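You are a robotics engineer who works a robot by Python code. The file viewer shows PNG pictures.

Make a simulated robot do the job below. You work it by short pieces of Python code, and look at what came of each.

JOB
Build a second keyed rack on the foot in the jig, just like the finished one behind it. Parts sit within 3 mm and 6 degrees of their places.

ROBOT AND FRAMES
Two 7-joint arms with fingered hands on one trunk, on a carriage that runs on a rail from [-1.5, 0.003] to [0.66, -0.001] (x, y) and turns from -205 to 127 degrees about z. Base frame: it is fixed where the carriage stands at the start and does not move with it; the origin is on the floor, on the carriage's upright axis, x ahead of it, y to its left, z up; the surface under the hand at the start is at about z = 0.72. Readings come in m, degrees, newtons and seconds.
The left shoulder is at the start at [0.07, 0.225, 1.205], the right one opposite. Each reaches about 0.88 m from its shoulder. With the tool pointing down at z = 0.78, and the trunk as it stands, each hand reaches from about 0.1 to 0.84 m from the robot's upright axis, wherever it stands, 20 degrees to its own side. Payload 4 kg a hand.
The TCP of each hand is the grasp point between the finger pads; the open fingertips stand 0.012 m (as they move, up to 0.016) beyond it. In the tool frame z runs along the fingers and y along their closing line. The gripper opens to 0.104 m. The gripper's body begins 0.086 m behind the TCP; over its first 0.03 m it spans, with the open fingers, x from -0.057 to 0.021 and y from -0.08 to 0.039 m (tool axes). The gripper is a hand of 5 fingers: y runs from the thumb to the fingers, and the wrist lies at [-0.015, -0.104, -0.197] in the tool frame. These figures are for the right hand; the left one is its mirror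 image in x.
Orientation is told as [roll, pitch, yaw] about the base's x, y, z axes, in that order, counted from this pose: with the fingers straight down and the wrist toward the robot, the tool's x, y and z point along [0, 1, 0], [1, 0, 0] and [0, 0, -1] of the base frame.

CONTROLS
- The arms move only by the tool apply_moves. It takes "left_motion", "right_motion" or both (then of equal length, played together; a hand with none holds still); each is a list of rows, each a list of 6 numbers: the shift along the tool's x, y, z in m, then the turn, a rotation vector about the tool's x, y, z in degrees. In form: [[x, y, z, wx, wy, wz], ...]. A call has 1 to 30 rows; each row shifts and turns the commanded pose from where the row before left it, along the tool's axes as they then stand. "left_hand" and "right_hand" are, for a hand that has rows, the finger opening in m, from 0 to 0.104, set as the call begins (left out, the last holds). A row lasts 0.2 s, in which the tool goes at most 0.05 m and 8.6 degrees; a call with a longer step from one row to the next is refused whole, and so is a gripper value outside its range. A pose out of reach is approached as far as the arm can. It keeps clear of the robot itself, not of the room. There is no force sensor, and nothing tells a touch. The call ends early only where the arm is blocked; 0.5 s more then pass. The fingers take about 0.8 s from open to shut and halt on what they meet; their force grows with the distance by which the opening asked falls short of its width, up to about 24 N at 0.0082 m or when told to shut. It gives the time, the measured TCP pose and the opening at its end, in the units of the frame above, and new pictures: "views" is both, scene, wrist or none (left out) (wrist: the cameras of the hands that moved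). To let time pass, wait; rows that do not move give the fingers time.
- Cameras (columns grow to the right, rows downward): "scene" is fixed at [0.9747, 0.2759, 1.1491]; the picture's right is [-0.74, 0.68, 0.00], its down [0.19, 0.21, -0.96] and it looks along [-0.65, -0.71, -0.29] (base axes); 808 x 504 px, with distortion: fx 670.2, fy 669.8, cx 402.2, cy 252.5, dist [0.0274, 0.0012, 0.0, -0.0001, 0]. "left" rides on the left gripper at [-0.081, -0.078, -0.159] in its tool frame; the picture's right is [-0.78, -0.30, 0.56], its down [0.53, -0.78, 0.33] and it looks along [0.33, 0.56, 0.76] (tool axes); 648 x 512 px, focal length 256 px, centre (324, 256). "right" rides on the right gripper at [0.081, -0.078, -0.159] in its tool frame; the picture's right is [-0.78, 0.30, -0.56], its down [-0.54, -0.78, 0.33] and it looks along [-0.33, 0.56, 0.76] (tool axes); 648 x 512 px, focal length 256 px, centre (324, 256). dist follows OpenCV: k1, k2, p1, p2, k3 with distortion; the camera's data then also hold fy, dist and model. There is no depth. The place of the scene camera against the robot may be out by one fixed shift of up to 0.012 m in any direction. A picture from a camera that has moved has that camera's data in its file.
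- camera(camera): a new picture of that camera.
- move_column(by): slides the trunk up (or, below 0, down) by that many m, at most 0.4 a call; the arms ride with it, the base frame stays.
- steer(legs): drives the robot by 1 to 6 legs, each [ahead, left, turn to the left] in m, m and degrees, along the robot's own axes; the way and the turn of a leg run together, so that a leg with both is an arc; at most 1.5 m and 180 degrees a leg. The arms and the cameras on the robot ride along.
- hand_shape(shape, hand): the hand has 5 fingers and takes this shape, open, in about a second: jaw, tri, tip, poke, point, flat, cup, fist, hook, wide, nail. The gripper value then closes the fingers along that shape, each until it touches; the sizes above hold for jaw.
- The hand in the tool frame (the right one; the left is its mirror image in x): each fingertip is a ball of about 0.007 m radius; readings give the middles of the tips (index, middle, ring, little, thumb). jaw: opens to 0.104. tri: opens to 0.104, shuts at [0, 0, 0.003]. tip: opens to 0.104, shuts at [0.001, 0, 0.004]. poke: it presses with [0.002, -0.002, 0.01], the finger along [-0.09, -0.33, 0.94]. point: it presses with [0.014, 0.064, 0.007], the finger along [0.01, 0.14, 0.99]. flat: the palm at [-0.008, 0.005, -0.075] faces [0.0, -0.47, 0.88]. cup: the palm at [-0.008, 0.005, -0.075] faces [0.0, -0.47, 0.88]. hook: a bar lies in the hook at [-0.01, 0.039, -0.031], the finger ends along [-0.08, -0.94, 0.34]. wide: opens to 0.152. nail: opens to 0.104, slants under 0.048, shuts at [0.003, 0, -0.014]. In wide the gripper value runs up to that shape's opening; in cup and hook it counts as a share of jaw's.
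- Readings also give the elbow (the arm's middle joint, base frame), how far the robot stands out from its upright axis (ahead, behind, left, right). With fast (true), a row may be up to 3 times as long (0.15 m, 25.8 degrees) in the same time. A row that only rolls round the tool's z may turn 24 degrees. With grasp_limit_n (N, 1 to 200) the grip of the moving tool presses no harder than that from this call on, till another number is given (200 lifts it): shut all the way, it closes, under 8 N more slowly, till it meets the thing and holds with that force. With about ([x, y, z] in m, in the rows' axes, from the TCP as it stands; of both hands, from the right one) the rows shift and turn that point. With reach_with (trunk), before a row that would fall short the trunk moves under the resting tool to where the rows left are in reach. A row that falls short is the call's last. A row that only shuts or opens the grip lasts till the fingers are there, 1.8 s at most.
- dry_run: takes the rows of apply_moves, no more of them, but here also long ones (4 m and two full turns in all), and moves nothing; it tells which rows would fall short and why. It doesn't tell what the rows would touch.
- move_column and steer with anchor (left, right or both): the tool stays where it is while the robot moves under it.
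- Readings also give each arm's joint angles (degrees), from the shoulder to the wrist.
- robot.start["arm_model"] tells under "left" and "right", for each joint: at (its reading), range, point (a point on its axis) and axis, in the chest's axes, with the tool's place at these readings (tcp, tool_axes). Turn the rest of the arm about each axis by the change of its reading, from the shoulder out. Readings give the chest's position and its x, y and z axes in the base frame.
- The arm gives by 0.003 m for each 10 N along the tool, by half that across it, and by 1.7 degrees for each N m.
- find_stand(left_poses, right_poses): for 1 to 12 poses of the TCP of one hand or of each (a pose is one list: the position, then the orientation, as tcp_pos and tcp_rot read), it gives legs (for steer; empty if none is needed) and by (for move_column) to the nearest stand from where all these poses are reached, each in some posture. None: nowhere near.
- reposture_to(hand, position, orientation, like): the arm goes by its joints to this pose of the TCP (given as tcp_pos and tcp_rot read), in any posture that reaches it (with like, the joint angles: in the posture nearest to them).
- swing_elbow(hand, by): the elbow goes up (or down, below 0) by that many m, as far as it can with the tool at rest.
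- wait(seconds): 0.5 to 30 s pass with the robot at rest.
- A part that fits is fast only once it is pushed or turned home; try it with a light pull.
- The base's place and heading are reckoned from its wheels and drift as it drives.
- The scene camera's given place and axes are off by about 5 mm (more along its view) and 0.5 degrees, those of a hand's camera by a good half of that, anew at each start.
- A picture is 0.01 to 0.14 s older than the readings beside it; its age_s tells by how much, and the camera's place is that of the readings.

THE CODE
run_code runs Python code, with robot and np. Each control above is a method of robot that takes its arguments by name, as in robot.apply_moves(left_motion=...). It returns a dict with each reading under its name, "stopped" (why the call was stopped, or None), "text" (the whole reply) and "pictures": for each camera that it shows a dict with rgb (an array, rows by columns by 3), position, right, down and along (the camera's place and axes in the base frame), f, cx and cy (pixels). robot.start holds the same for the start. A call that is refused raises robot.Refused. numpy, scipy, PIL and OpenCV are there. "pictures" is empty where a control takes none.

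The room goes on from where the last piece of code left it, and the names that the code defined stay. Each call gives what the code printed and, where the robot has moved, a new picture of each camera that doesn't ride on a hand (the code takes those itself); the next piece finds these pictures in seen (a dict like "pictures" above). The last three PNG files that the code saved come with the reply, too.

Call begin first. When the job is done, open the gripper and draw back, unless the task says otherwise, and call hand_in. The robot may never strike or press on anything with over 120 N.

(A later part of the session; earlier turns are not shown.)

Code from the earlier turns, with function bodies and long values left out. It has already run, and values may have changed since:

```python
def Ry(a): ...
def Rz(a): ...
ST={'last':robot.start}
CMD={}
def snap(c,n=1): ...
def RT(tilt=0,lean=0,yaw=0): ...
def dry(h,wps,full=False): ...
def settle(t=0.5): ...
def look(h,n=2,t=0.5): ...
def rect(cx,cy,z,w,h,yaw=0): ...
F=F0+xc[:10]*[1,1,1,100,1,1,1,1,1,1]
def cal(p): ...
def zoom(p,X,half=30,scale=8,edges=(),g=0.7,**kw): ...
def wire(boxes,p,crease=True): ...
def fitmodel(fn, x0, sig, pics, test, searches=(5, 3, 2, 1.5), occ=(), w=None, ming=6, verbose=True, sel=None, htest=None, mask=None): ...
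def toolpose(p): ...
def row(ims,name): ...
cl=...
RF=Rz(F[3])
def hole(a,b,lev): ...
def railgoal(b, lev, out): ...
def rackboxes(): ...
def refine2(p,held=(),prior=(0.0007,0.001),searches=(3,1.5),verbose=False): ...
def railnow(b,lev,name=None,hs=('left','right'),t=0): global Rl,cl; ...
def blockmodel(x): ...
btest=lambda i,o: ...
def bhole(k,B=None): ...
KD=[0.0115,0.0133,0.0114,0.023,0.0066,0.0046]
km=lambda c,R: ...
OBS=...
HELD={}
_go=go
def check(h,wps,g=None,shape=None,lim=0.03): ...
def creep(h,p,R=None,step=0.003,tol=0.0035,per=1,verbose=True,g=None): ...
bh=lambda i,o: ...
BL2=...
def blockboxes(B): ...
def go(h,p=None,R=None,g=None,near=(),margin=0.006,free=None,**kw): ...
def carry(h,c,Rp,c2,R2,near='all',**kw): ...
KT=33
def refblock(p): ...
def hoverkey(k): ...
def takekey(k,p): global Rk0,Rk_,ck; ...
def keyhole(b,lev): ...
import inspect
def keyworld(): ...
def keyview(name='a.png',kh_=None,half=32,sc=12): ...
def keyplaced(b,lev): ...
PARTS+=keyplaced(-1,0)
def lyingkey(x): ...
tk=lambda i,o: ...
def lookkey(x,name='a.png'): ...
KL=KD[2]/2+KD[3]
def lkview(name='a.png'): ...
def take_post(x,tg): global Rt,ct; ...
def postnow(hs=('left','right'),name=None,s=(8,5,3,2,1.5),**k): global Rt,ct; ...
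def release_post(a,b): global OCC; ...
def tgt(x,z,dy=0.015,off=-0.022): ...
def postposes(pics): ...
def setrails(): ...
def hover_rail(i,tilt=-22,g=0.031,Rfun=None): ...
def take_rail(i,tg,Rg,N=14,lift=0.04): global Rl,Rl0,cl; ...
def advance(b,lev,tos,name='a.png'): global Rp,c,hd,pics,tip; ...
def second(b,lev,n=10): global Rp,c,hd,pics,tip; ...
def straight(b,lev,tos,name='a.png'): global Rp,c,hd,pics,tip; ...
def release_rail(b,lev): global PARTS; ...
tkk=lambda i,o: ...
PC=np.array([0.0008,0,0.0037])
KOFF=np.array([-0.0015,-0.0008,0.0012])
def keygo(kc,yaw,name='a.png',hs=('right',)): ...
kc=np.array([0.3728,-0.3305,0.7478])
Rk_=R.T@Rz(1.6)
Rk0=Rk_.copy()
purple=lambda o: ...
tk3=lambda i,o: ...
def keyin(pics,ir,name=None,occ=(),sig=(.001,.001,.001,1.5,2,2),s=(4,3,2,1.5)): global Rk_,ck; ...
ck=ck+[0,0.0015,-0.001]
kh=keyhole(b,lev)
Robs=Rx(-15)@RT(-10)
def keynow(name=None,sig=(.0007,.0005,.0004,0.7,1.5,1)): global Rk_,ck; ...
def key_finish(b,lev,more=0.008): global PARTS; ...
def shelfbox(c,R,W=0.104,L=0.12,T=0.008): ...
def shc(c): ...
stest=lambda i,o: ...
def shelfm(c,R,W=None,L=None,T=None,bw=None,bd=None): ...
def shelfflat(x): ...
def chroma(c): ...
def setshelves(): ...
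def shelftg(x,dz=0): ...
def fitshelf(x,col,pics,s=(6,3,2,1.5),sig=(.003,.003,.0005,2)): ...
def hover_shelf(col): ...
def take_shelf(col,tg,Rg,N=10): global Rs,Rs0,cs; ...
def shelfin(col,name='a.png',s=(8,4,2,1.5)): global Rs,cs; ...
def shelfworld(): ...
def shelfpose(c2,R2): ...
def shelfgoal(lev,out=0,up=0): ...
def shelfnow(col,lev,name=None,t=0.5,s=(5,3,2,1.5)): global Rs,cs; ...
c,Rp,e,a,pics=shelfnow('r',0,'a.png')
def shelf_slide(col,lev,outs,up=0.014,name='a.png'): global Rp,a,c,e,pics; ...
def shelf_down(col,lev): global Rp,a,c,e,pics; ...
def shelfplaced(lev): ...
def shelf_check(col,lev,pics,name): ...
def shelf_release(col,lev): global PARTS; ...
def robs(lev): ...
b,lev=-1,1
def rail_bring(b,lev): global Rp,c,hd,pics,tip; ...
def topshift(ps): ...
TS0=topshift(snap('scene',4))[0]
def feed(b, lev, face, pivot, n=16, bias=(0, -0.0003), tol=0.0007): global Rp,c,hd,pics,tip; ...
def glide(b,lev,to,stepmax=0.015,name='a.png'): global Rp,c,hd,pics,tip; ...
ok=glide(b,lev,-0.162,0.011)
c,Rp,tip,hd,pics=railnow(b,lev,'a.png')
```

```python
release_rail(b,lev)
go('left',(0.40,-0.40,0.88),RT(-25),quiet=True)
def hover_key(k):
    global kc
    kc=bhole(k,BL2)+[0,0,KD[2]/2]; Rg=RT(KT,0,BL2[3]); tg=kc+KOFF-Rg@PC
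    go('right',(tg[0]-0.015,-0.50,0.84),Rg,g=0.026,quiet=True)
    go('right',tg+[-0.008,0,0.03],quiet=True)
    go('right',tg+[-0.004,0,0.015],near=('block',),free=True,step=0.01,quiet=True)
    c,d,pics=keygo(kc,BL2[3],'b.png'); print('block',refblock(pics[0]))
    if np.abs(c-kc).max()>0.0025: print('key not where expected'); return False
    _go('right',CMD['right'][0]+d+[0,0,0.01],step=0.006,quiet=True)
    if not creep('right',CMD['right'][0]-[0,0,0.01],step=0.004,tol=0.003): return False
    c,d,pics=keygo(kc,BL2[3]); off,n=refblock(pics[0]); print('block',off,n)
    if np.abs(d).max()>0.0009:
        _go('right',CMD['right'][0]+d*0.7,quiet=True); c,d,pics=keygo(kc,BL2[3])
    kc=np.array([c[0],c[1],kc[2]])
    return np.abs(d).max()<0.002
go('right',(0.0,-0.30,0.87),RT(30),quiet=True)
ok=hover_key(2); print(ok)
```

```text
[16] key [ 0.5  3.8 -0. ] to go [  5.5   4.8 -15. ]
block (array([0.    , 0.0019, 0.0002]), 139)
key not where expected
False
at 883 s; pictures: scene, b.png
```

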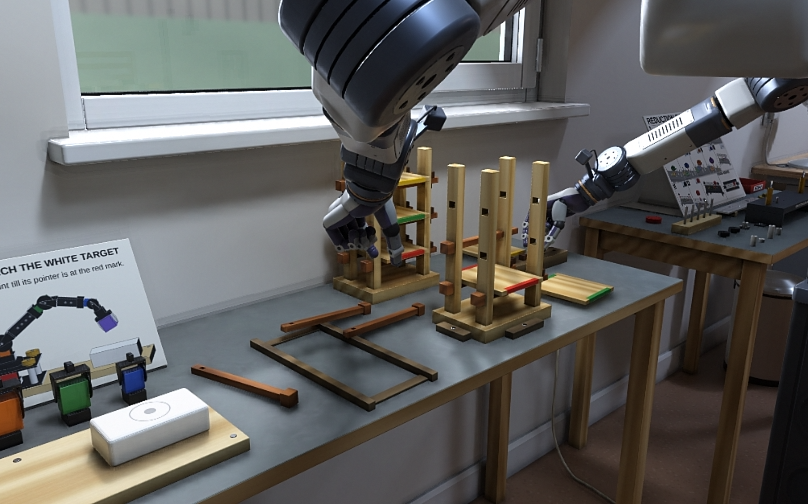

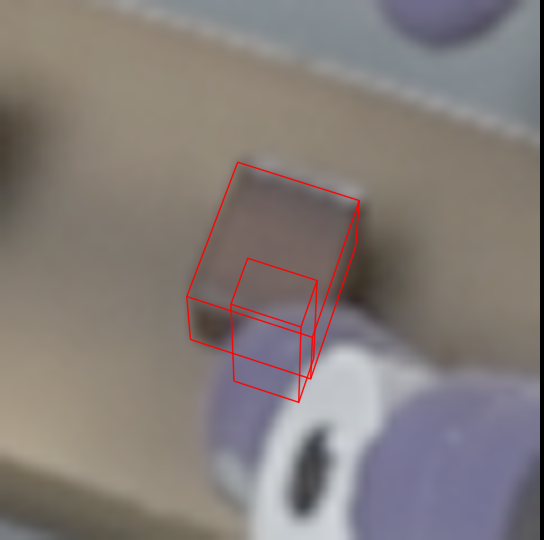

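```python
BP=[cal(snap('right',3))]; p0=CMD['right'][0].copy()
for d_ in ([0.0,0.02,0.04],[-0.04,-0.02,0.04]):
    go('right',p0+d_,quiet=True); BP.append(cal(look('right',3)))
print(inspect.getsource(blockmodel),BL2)
for q in BP: print(refblock(q))
xb,pts=fitmodel(blockmodel,BL2,[.003,.003,.0005,1]+[0]*(len(BL2)-4),BP,btest,searches=(5,3,2,1.5),ming=3,htest=bh)
row([zoom(q,xb[:3],(170,110),2,wire(blockmodel(xb)[0],q),pts=t_,g=0.55) for q,t_ in zip(BP,pts)],'a.png')
row([zoom(q,bhole(2,xb),30,9,wire(km(bhole(2,xb)+[0,0,KD[2]/2],Rz(xb[3]))[0],q),g=0.5) for q in BP],'b.png')
```

```text
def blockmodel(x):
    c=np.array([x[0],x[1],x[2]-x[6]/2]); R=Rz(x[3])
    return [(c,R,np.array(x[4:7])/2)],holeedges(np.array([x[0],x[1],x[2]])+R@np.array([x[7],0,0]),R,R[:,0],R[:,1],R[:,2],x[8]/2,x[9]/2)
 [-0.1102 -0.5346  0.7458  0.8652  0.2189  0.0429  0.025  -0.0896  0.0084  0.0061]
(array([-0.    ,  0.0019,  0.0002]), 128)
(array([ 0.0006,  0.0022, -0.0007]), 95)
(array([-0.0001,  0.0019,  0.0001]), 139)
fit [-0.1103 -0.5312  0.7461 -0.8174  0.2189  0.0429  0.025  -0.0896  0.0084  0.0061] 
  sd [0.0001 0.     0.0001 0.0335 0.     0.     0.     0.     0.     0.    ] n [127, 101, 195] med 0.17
at 886 s; pictures: scene, a.png, b.png
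```

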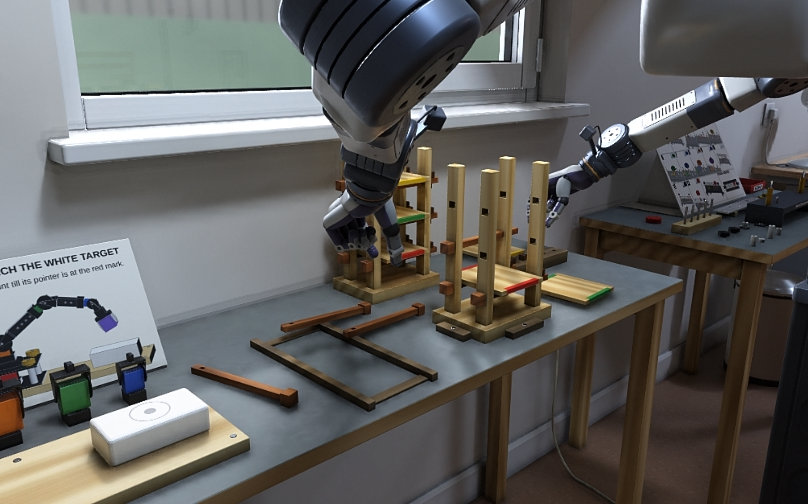

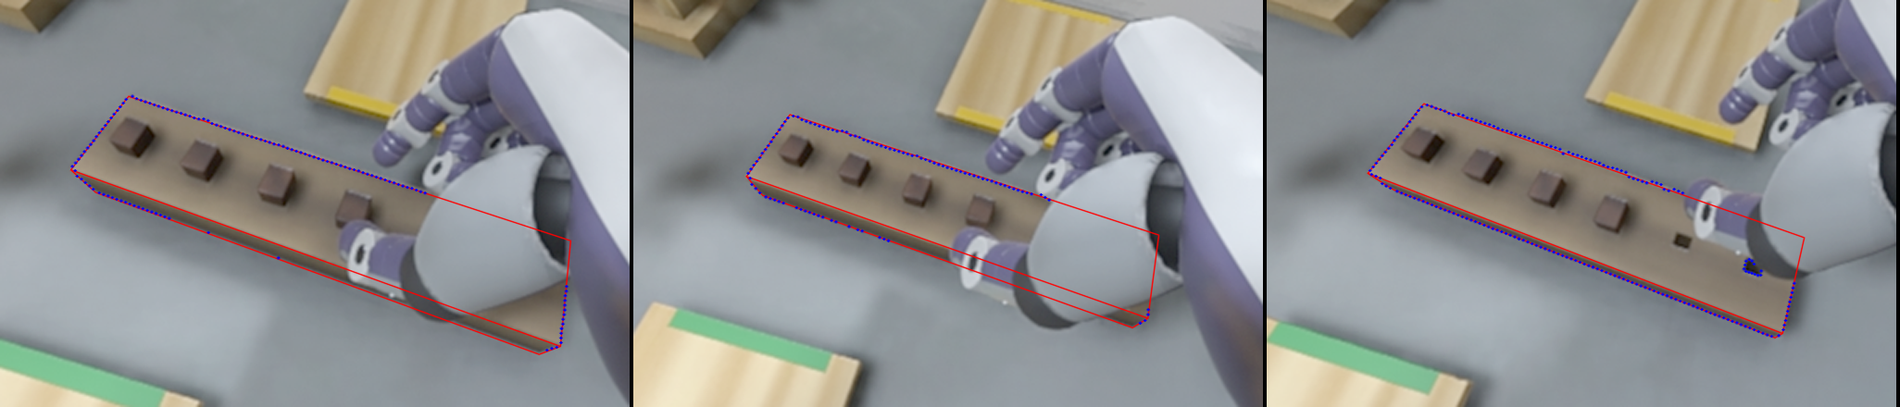

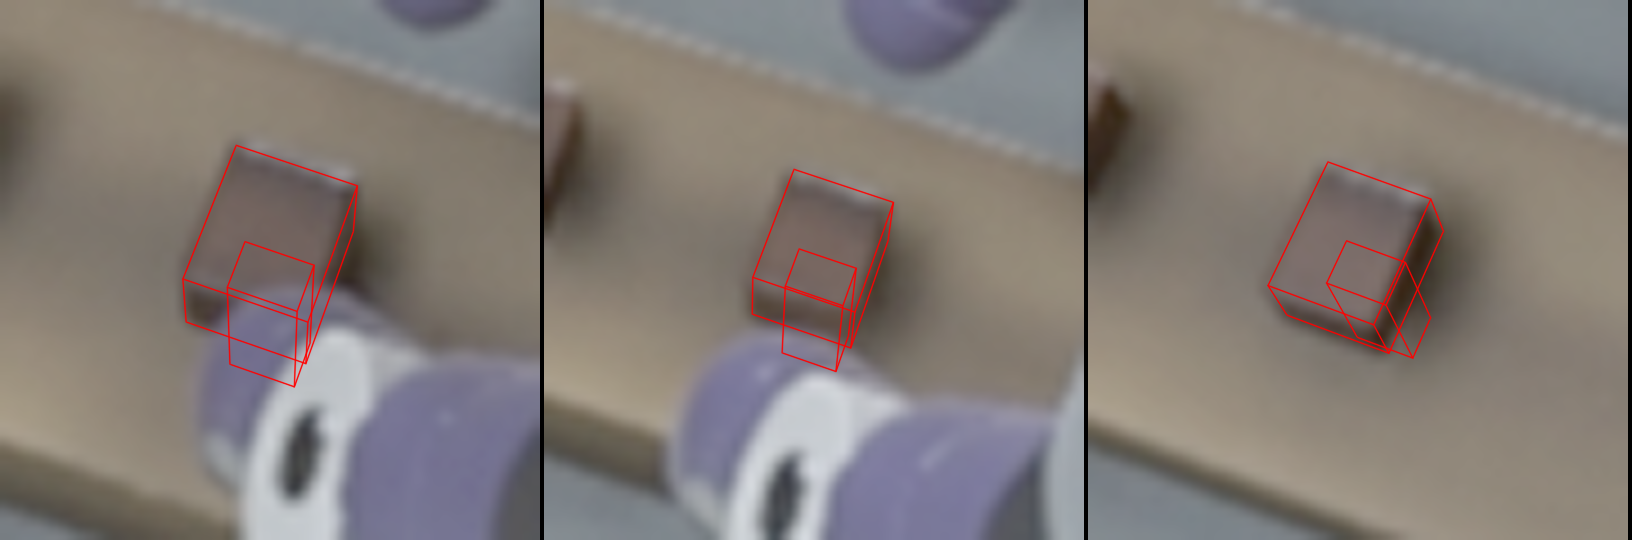

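```python
BL2=np.array(xb); OBS['block']=blockboxes(BL2)
def take_key():
    global ck,Rk_,Rk0
    r=_go('right',g=0.0,hold=6,grasp_limit_n=4); print(r['right_fingertips'])
    ft=np.array(r['right_fingertips'])
    if ft[0,1]-ft[4,1]<0.02: print('no key'); return False
    pr=cal(snap('right',3)); t,R=toolpose(pr); ck=R.T@(kc-t); Rk_=R.T@Rz(BL2[3]); Rk0=Rk_.copy(); print(np.round(ck*1000,1))
    _go('right',CMD['right'][0]+[0,0,0.012],step=0.004,quiet=True); _go('right',CMD['right'][0]+[0,0,0.033],step=0.007,quiet=True)
    settle(); pics=[cal(snap(h,3)) for h in ('right','scene')]; keyin(pics,0,'a.png',sig=(.0015,.0015,.0005,1,1,2),occ=rackboxes())
    HELD['right']=np.array([list(ck-Rk_[:,2]*s)+[0.0045] for s in (0.008,0.015,0.022)]); print(ST['last']['right_fingertips']); return True
ok=hover_key(2); print(ok)
if ok: ok=take_key()
```

```text
[12] key [ 0.4  0.4 -0. ] to go [  5.6   0.7 -14.6]
block (array([-0.0002, -0.    , -0.0002]), 126)
creep ok cmd [-0.1309 -0.5314  0.7553] meas [-0.1309 -0.5315  0.7563] [33.1, 0.0, -90.9] lag mm [ 0.6 -0.8  1. ]
[13] key [ 0.2  1.6 -0. ] to go [-1.3  1.4 -0.1]
block [ 0.0001  0.0005 -0.0017] 103
[13] key [ 0.2  1.4 -0. ] to go [-1.5  0.2 -0.6]
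True
right at [-0.131  -0.5319  0.7576] [33.2, -0.1, -91.0] err mm [ 0.8 -1.5  2.4] deg [-0.3 -0.1 -0.2] w 0.0104
[[0.0009, 0.009, 0.0049], [-0.0091, -0.0026, -0.0545], [-0.0244, -0.0071, -0.0617], [-0.0365, -0.0068, -0.0668], [0.0012, -0.0208, 0.0035]]
[-0.7 -2.   6.6]
[7, 0] in hand [ 0.1 -2.8  7.1] rot [ 0.3  0.5 -1.5]
[[0.0016, 0.0037, 0.0034], [-0.0091, -0.0026, -0.0545], [-0.0251, -0.0066, -0.0611], [-0.036, -0.0073, -0.0667], [0.0, -0.0151, 0.0015]]
at 898 s; pictures: scene, b.png, a.png
```

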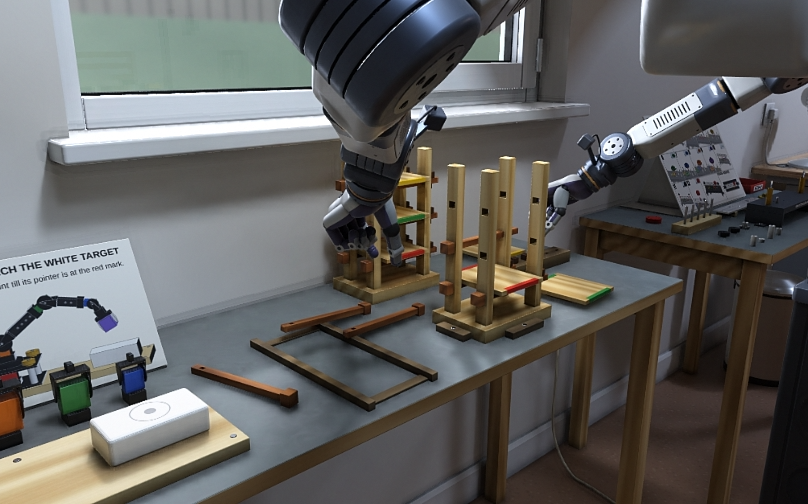

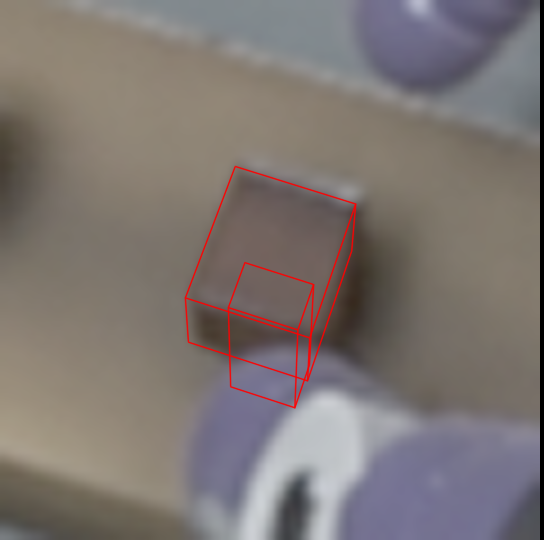

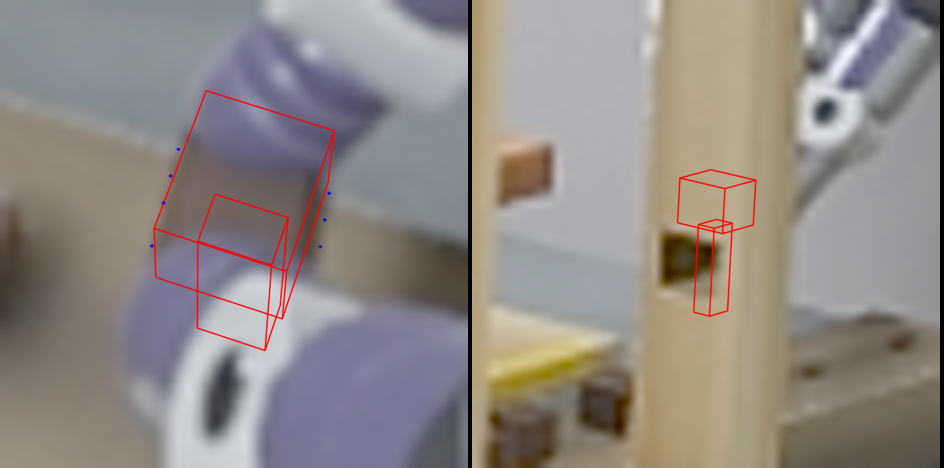

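```python
go('right',(-0.13,-0.475,0.795),step=0.012,quiet=True)
settle(); pics=[cal(snap(h,4)) for h in ('right','scene')]; keyin(pics,0,'a.png',sig=(.0015,.0015,.0015,3,3,2),occ=rackboxes()); print(ST['last']['right_fingertips'],ST['last']['right_grip_width'])
t,R=toolpose(pics[0]); row([zoom(q,t+R@ck-[0,0,0.006],20,18,g=0.55) for q in pics],'b.png')
```

```text
[6, 6] in hand [ 0.1 -4.4  6.5] rot [ 1.8  3.4 -1.3]
[[0.0016, 0.0037, 0.0034], [-0.0091, -0.0026, -0.0545], [-0.0251, -0.0066, -0.0611], [-0.036, -0.0073, -0.0667], [-0.0007, -0.0155, 0.003]] 0.0036
at 900 s; pictures: scene, a.png, b.png
```

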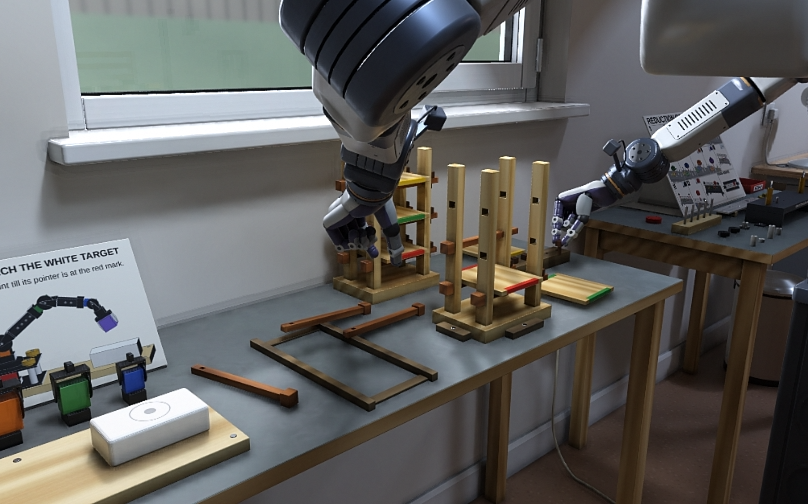

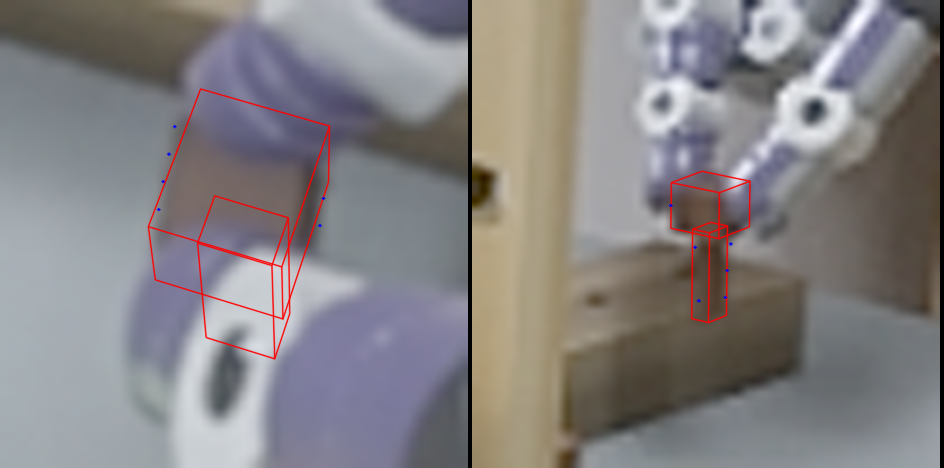

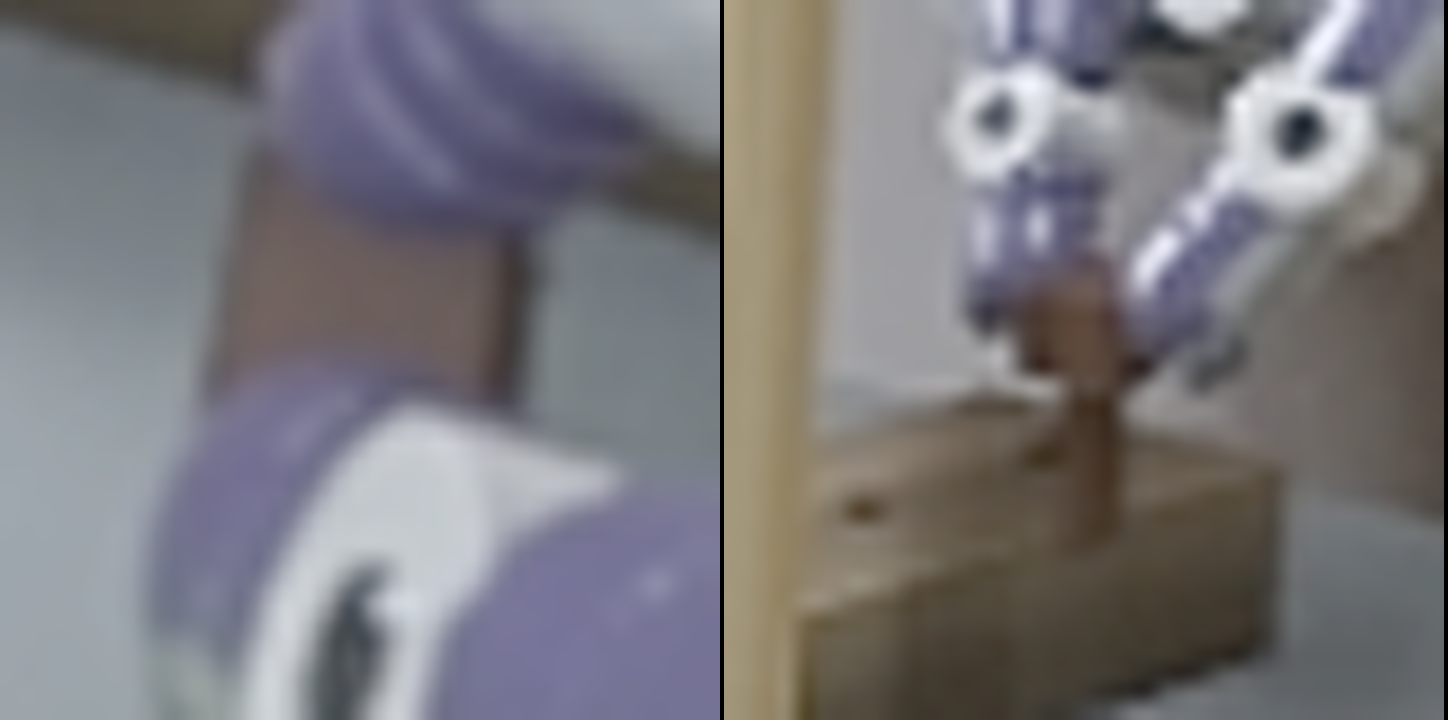

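```python
def key_bring(b,lev):
    global kh
    kh=keyhole(b,lev)
    c,Rk=keyworld(); carry('right',c,Rk,kh+[-0.10,0,KL+0.02],RF,near=(),quiet=True,step=0.025)
    c,Rk=keyworld(); carry('right',c,Rk,kh+[-0.045,0,KL+0.012],RF,near=(),quiet=True,step=0.02)
    settle(); global ps45,pr45; ps45=refine2(snap('scene',4)); pr45=refine2(snap('right',2))
    return keyin([pr45,ps45],0,'b.png',occ=[(q[0],q[1],q[2]+0.001) for q in rackboxes()+PARTS])
b,lev=-1,1
c,Rk=key_bring(b,lev)
def lobs(b,lev): return (np.array([0.13,-0.285,0.80+0.068*lev]) if b<0 else np.array([0.19,-0.275,0.80+0.068*lev])),Robs
wl=[((0.38,-0.27,0.80+0.068*lev+0.02),RT(-20)),lobs(b,lev)]
sv=CMD['right']; CMD['right']=(sv[0]+[0.045,0,-0.01],sv[1]); check('left',wl,g=0.012,lim=0.08); CMD['right']=sv; dry('left',wl)
```

```text
[8, 10] in hand [ 0.3 -4.2  6.8] rot [-0.9  0.3  0.3]
[ 0.38  -0.27   0.888] {}
[ 0.13  -0.285  0.868] {'rack': (np.float64(32.2), 0.68, 2), 'rail': (np.float64(70.2), 1.0, 0)}
every row is in reach
at 903 s; pictures: scene, b.png
```

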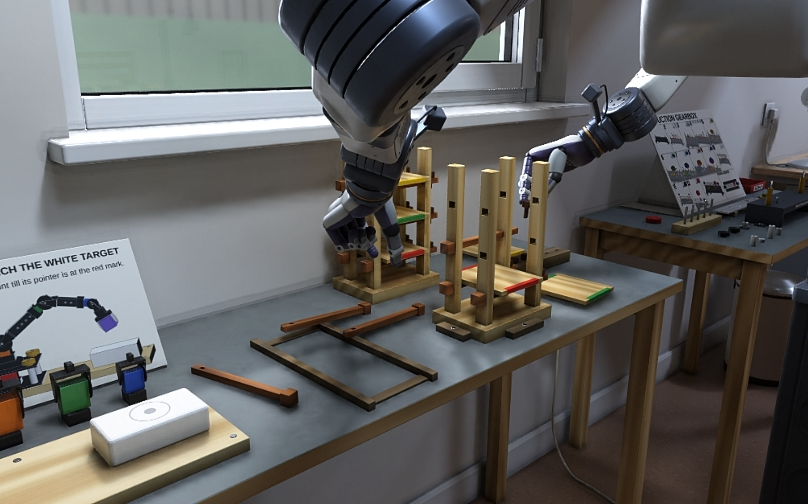

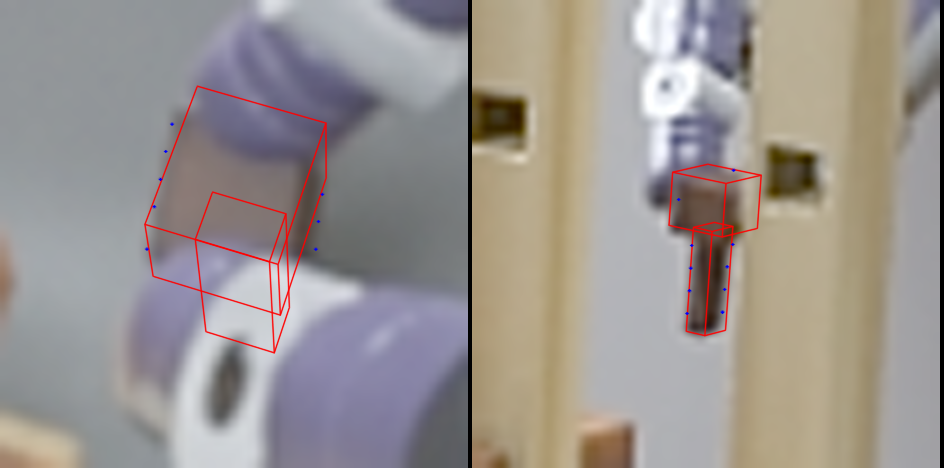

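```python
for p_,R_ in wl: go('left',p_,R_,g=0.012,quiet=True)
settle(); pl=refine2(snap('left',4),verbose=True); pr=refine2(snap('right',4),verbose=True)
occ=[(q[0],q[1],q[2]+0.001) for q in rackboxes()]
c,Rk=keyin([pr,pl,ps45],0,None,occ=occ,sig=(.001,.001,.001,2,2,10))
c,Rk=keyin([pr,pl,ps45],0,'b.png',occ=occ,sig=(.001,.001,.001,2,2,10))
hr=rect(kh[0],kh[1],kh[2],0.0075,0.0055,F[3])
row([zoom(pr,c,20,14,wire(km(c,Rk)[0],pr),g=0.55),zoom(pr,c,20,14,g=0.55),zoom(pl,kh+[-0.02,0,0.012],40,7,wire(km(c,Rk)[0],pl)+hr,g=0.6)],'a.png')
```

```text
left [ 0.6  0.7 -0.1] [-0.03 -0.04 -0.02] 252 0.23
right [-0.6  0.4  0. ] [ 0.03 -0.1  -0.11] 466 0.26
[8, 14, 8] in hand [ 1.  -4.   6.5] rot [-1.8  4.8  3.7]
[8, 14, 8] in hand [ 1.  -3.9  6.6] rot [-2.8  6.   3.8]
at 907 s; pictures: scene, b.png, a.png
```

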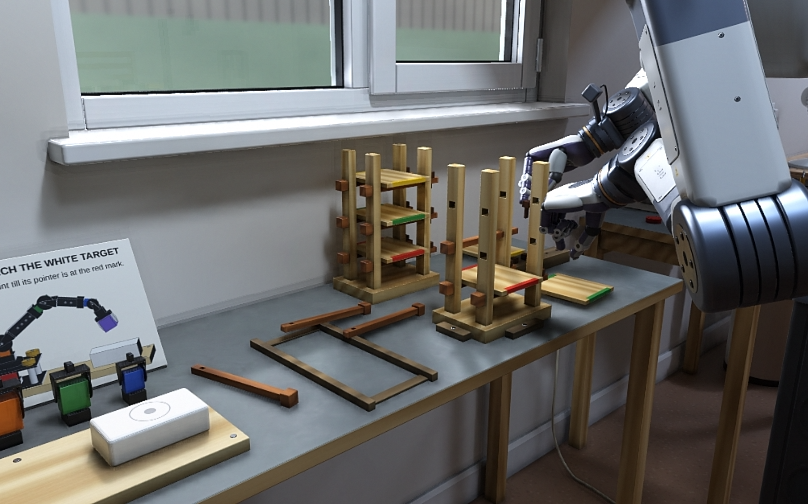

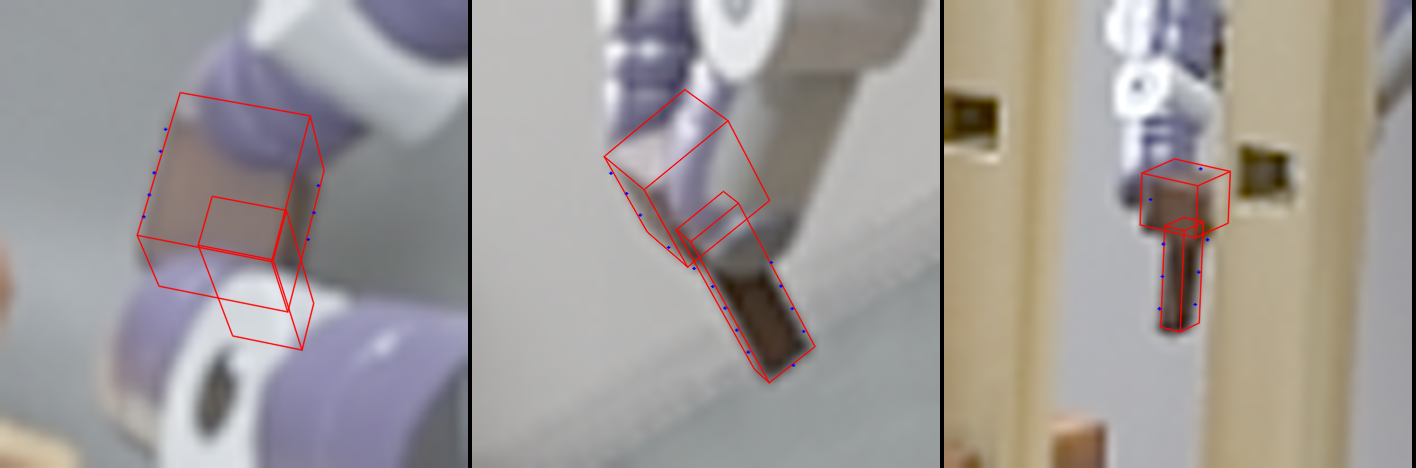

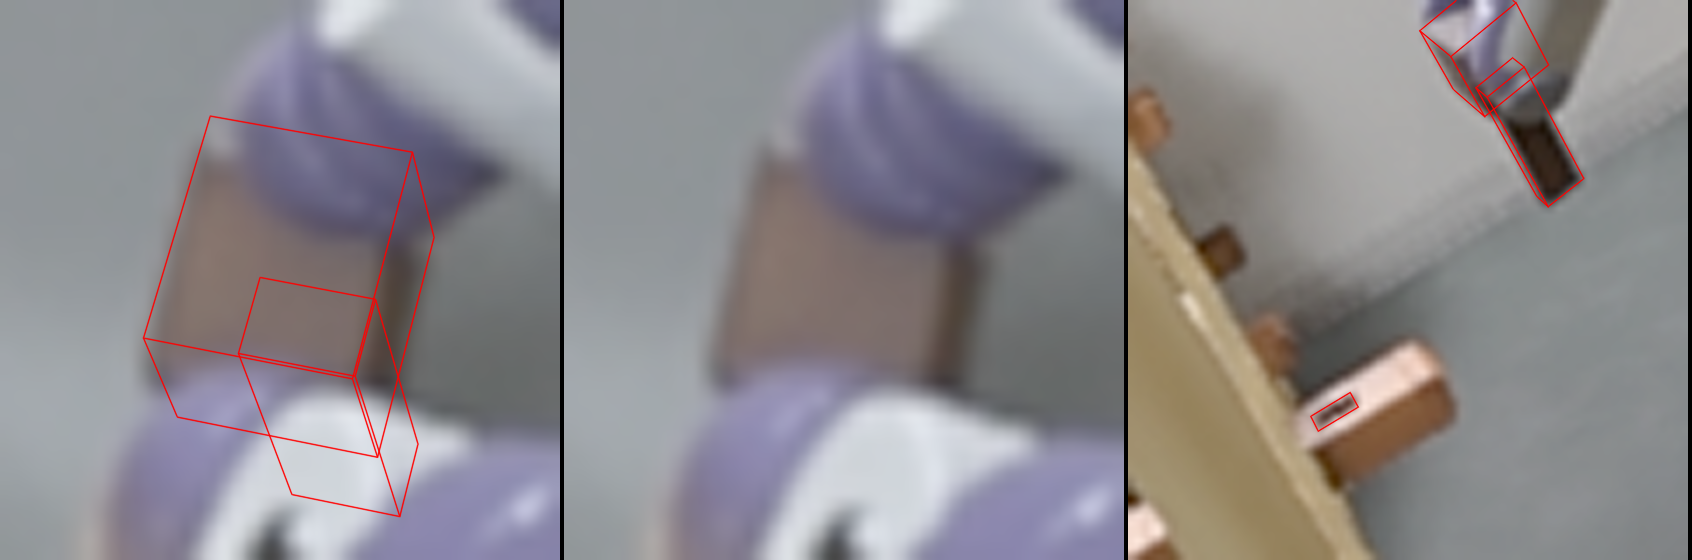

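```python
def keypics(n=4): return [refine2(snap(h,n)) for h in ('right','left','scene')]
pics=keypics(); print(ST['last']['right_fingertips'],ST['last']['right_grip_width'])
ck=ck+[0,-0.0015,0]
for i in range(3): c,Rk=keyin(pics,0,'b.png',occ=occ,sig=(.001,.0015,.001,3,3,10),s=(3,2,1.5))
row([zoom(q,c-[0,0,0.006*(i>0)],h_,k_,g=0.55) for i,(q,h_,k_) in enumerate(zip(pics,(20,22,16),(15,14,19)))],'a.png')
```

```text
[[0.0017, 0.0043, 0.0041], [-0.0091, -0.0026, -0.0545], [-0.0251, -0.0066, -0.0611], [-0.036, -0.0073, -0.0667], [0.0001, -0.0171, 0.0026]] 0.002
[9, 14, 8] in hand [ 1.  -4.5  6.7] rot [-4.5  6.5  4.3]
[9, 14, 8] in hand [ 0.9 -4.5  6.8] rot [-5.1  6.7  4.2]
[9, 14, 8] in hand [ 0.8 -4.5  6.9] rot [-5.6  6.8  4.1]
at 907 s; pictures: b.png, a.png
```

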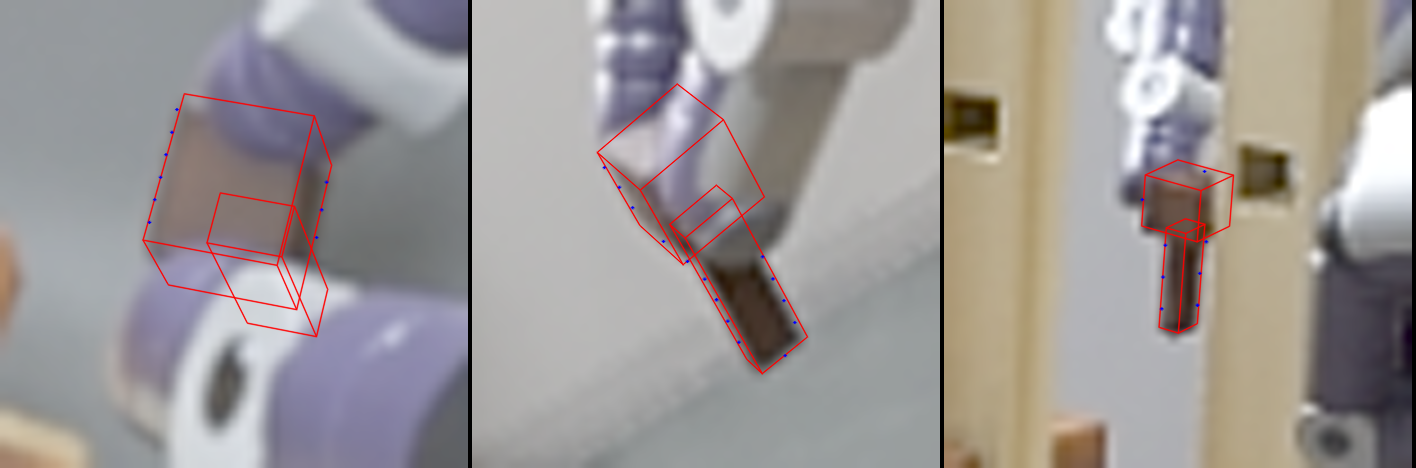

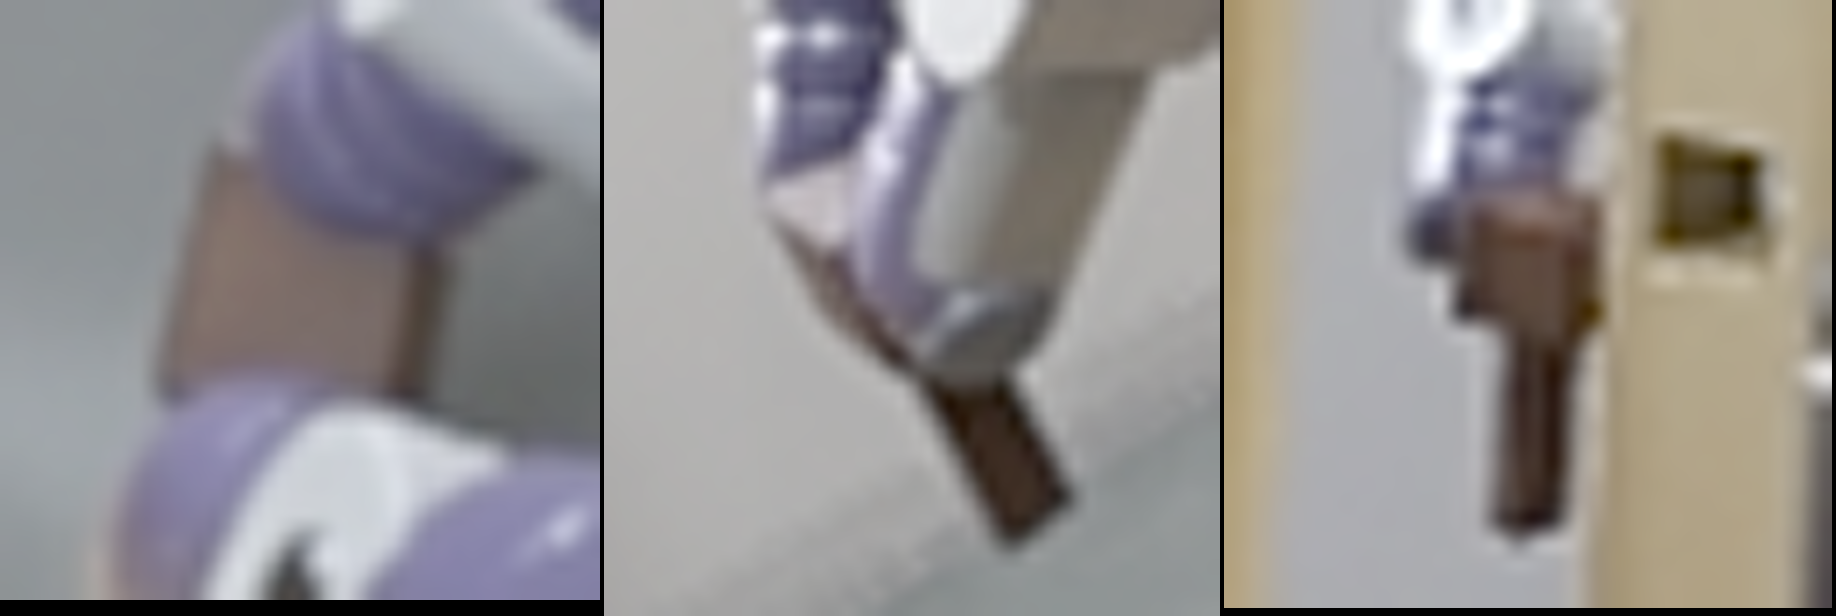

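```python
carry('right',c,Rk,kh+[-0.035,0,KL+0.007],Rz(-1.5)@RF,near=(),quiet=True,step=0.01)
settle(); pics=keypics()
for i in range(2): c,Rk=keyin(pics,0,'b.png',occ=occ,sig=(.001,.001,.001,3,3,6),s=(3,2,1.5))
print('tip-hole',np.round((c-KL*Rk[:,2]-kh)*1000,1),ST['last']['right_fingertips'],ST['last']['right_tcp_rot'])
row([zoom(q,c-[0,0,0.006*(i>0)],h_,k_,g=0.55) for i,(q,h_,k_) in enumerate(zip(pics,(20,22,16),(15,14,19)))],'a.png')
```

```text
[9, 15, 9] in hand [ 0.8 -4.6  7.1] rot [ 0.4 -0.5 -0.8]
[9, 15, 9] in hand [ 0.7 -4.7  7.2] rot [ 0.4 -0.5 -0.7]
tip-hole [-35.1  -0.2   6.7] [[0.0017, 0.0043, 0.0041], [-0.0091, -0.0026, -0.0545], [-0.0251, -0.0066, -0.0611], [-0.036, -0.0073, -0.0667], [0.0001, -0.0171, 0.0026]] [42.9, 4.1, -95.1]
at 909 s; pictures: scene, b.png, a.png
```

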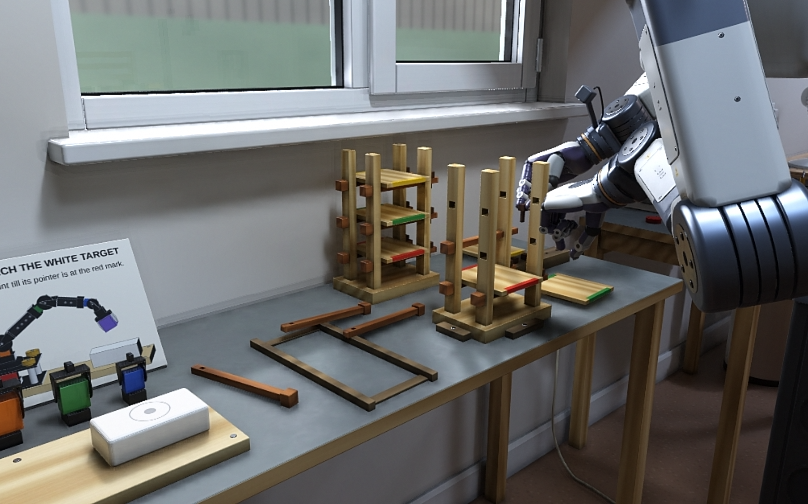

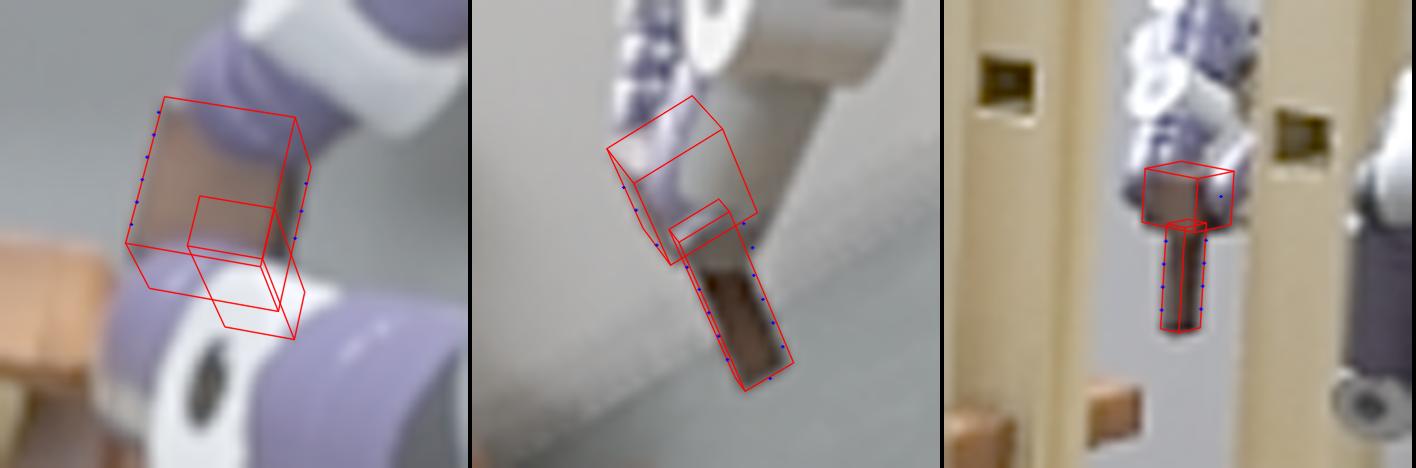

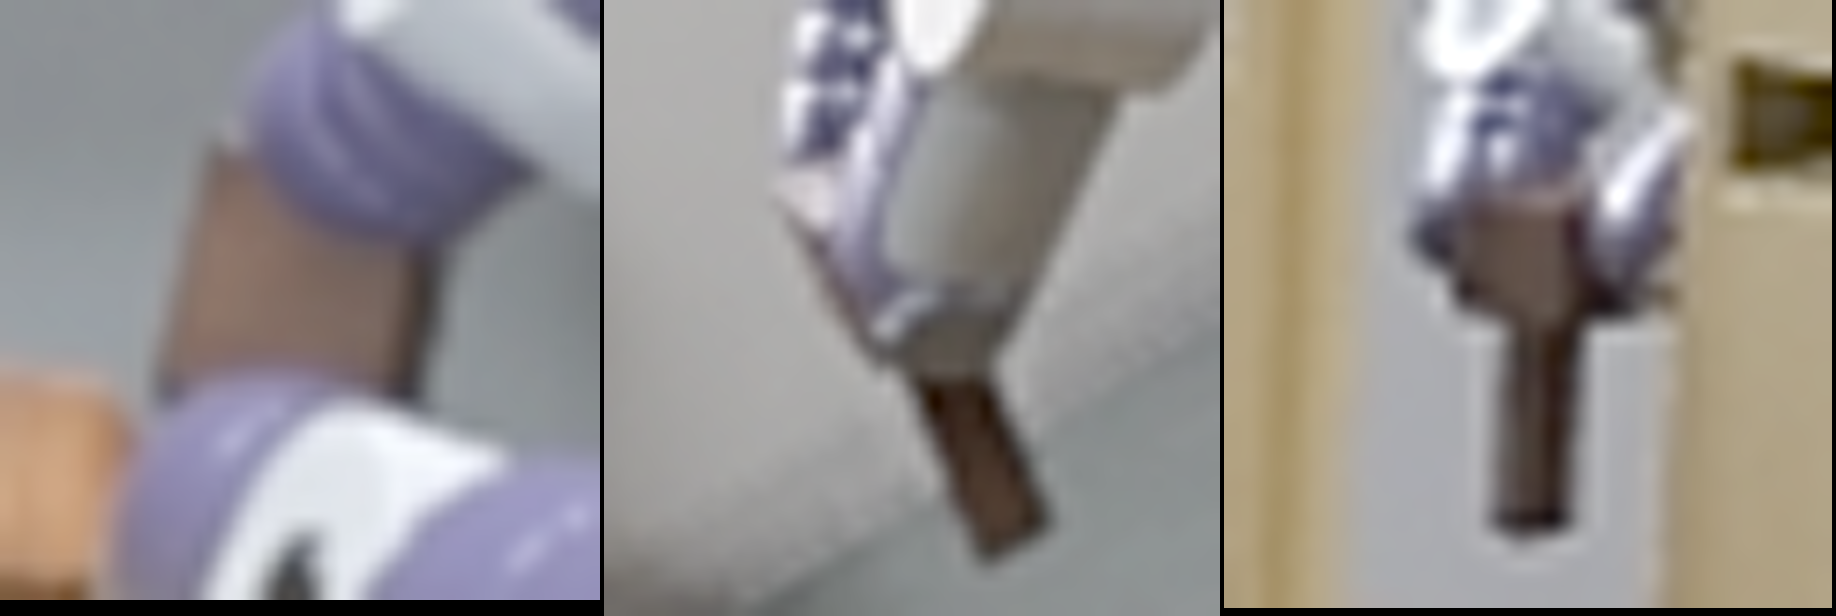

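```python
def key_align(name='a.png'):
    global c,Rk,e
    R2=Ry(-1.5)@Rz(-0.7)@RF; HELD['right']=None
    carry('right',c,Rk,kh+[-0.020,0,0.005]+KL*R2[:,2],R2,step=0.008,quiet=True)
    pics=keypics(3); c,Rk=keyin(pics,0,'b.png',occ=[(q[0],q[1],q[2]+0.001) for q in rackboxes()+PARTS],sig=(.0007,.0007,.0007,2,2,2),s=(3,2,1.5)); print('tip-hole',np.round((c-KL*Rk[:,2]-kh)*1000,1))
    carry('right',c,Rk,kh+[-0.0015,0,0.004]+KL*R2[:,2],R2,step=0.005,quiet=True)
    for i in range(5):
        c,Rk,e=keynow(name)
        if np.abs(e[:2]).max()<0.0006 and e[2]<0.0035: return True
        if i<4: _go('right',CMD['right'][0]-(e-[0,0,0.002])*0.7,quiet=True)
    return False
print(key_align())
```

```text
[9, 12, 8] in hand [ 0.9 -4.9  7. ] rot [ 0.4 -1.5 -1.1]
tip-hole [-20.7   0.3   5.2]
[7, 12] tip-hole [-0.2 -0.1  4.5] model [-0.9 -0.   4.4] rot [-0.4 -2.6 -0.7] dc [-0.   1.1  0.1]
[9, 17] tip-hole [0.5 0.7 2.6] model [0.1 0.5 2.8] rot [-0.2 -1.2 -0.9] dc [-0.   0.9 -0.6]
[7, 13] tip-hole [0.4 0.3 1.8] model [-0.1  0.3  1.9] rot [-0.2 -2.  -0.7] dc [-0.5  0.8 -0.5]
True
at 912 s; pictures: scene, b.png, a.png
```

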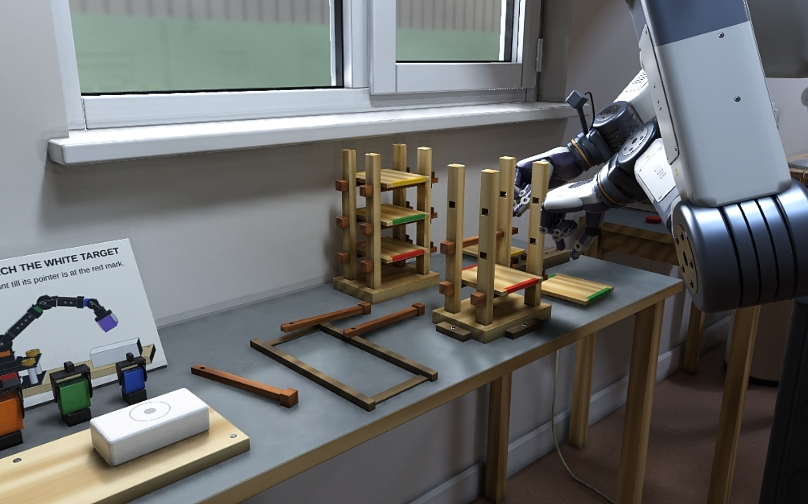

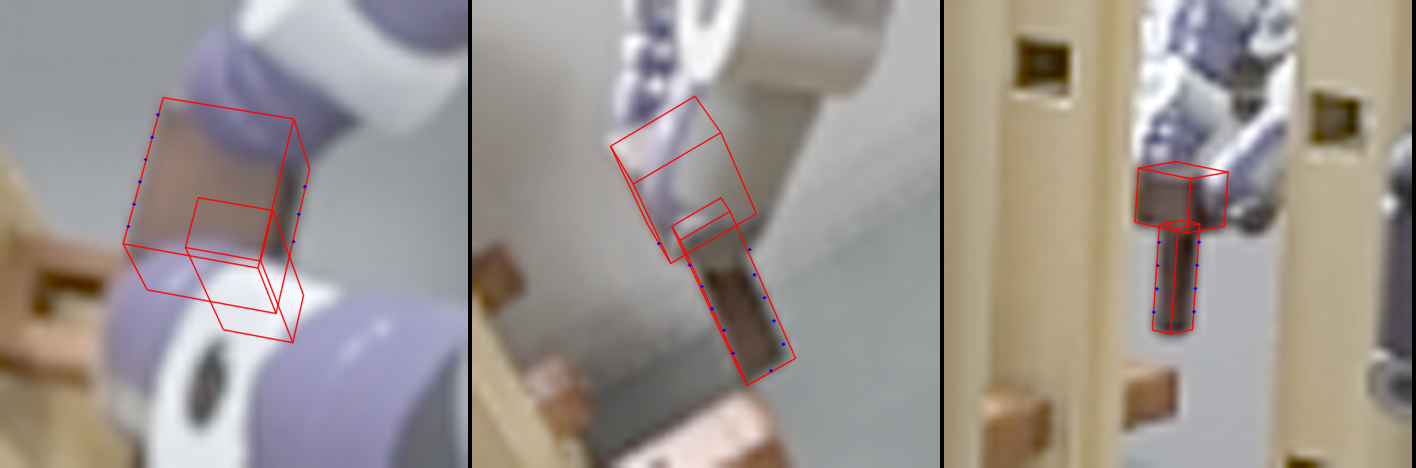

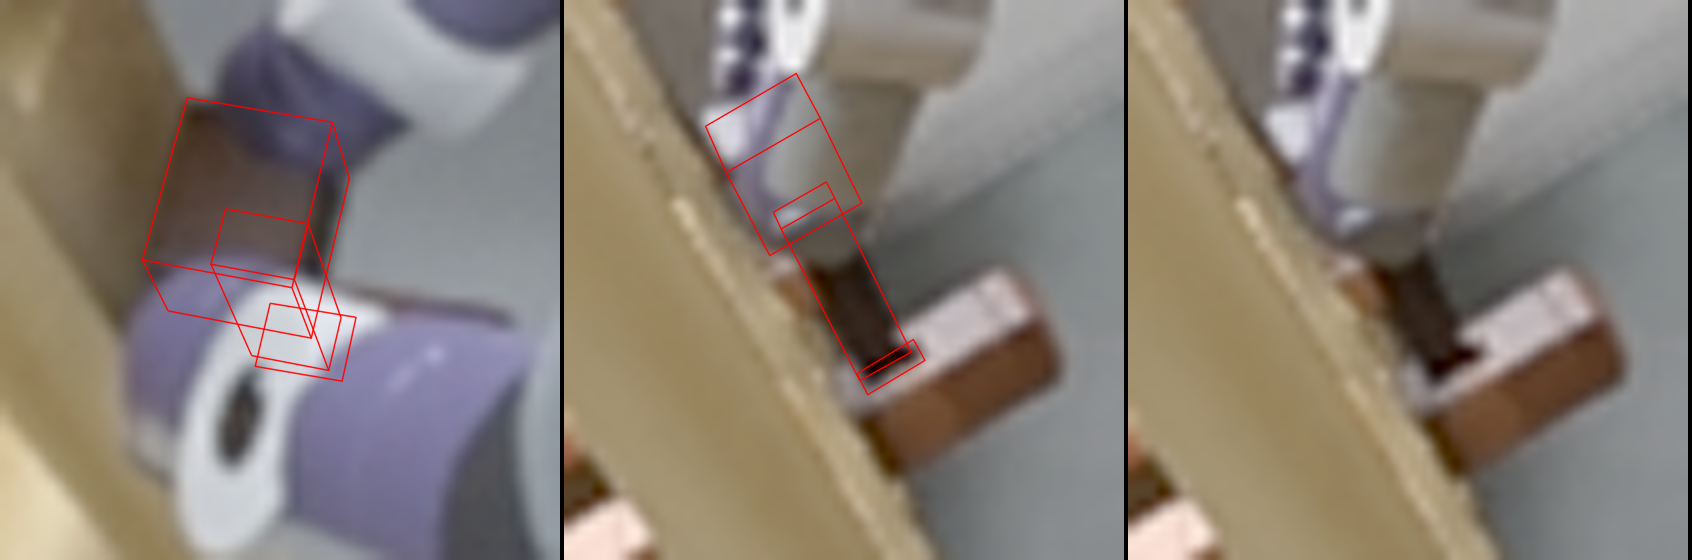

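```python
creep('right',CMD['right'][0]+[-0.0006,-0.0002,-e[2]-0.004],step=0.002)
c,Rk,e=keynow('a.png'); print(ST['last']['right_fingertips'])
```

```text
creep ok cmd [ 0.0741 -0.4383  0.8865] meas [ 0.0741 -0.4394  0.8863] [44.2, 3.0, -94.5] lag mm [-0.5  0.6 -0.3]
[7, 8] tip-hole [ 0.  -0.6 -4. ] model [-0.7 -0.6 -4. ] rot [-0.3 -1.8 -0.6] dc [-0.4  0.8 -0. ]
[[0.0017, 0.0043, 0.0041], [-0.0091, -0.0026, -0.0545], [-0.0251, -0.0066, -0.0611], [-0.036, -0.0073, -0.0667], [0.0001, -0.0171, 0.0026]]
at 913 s; pictures: scene, a.png
```

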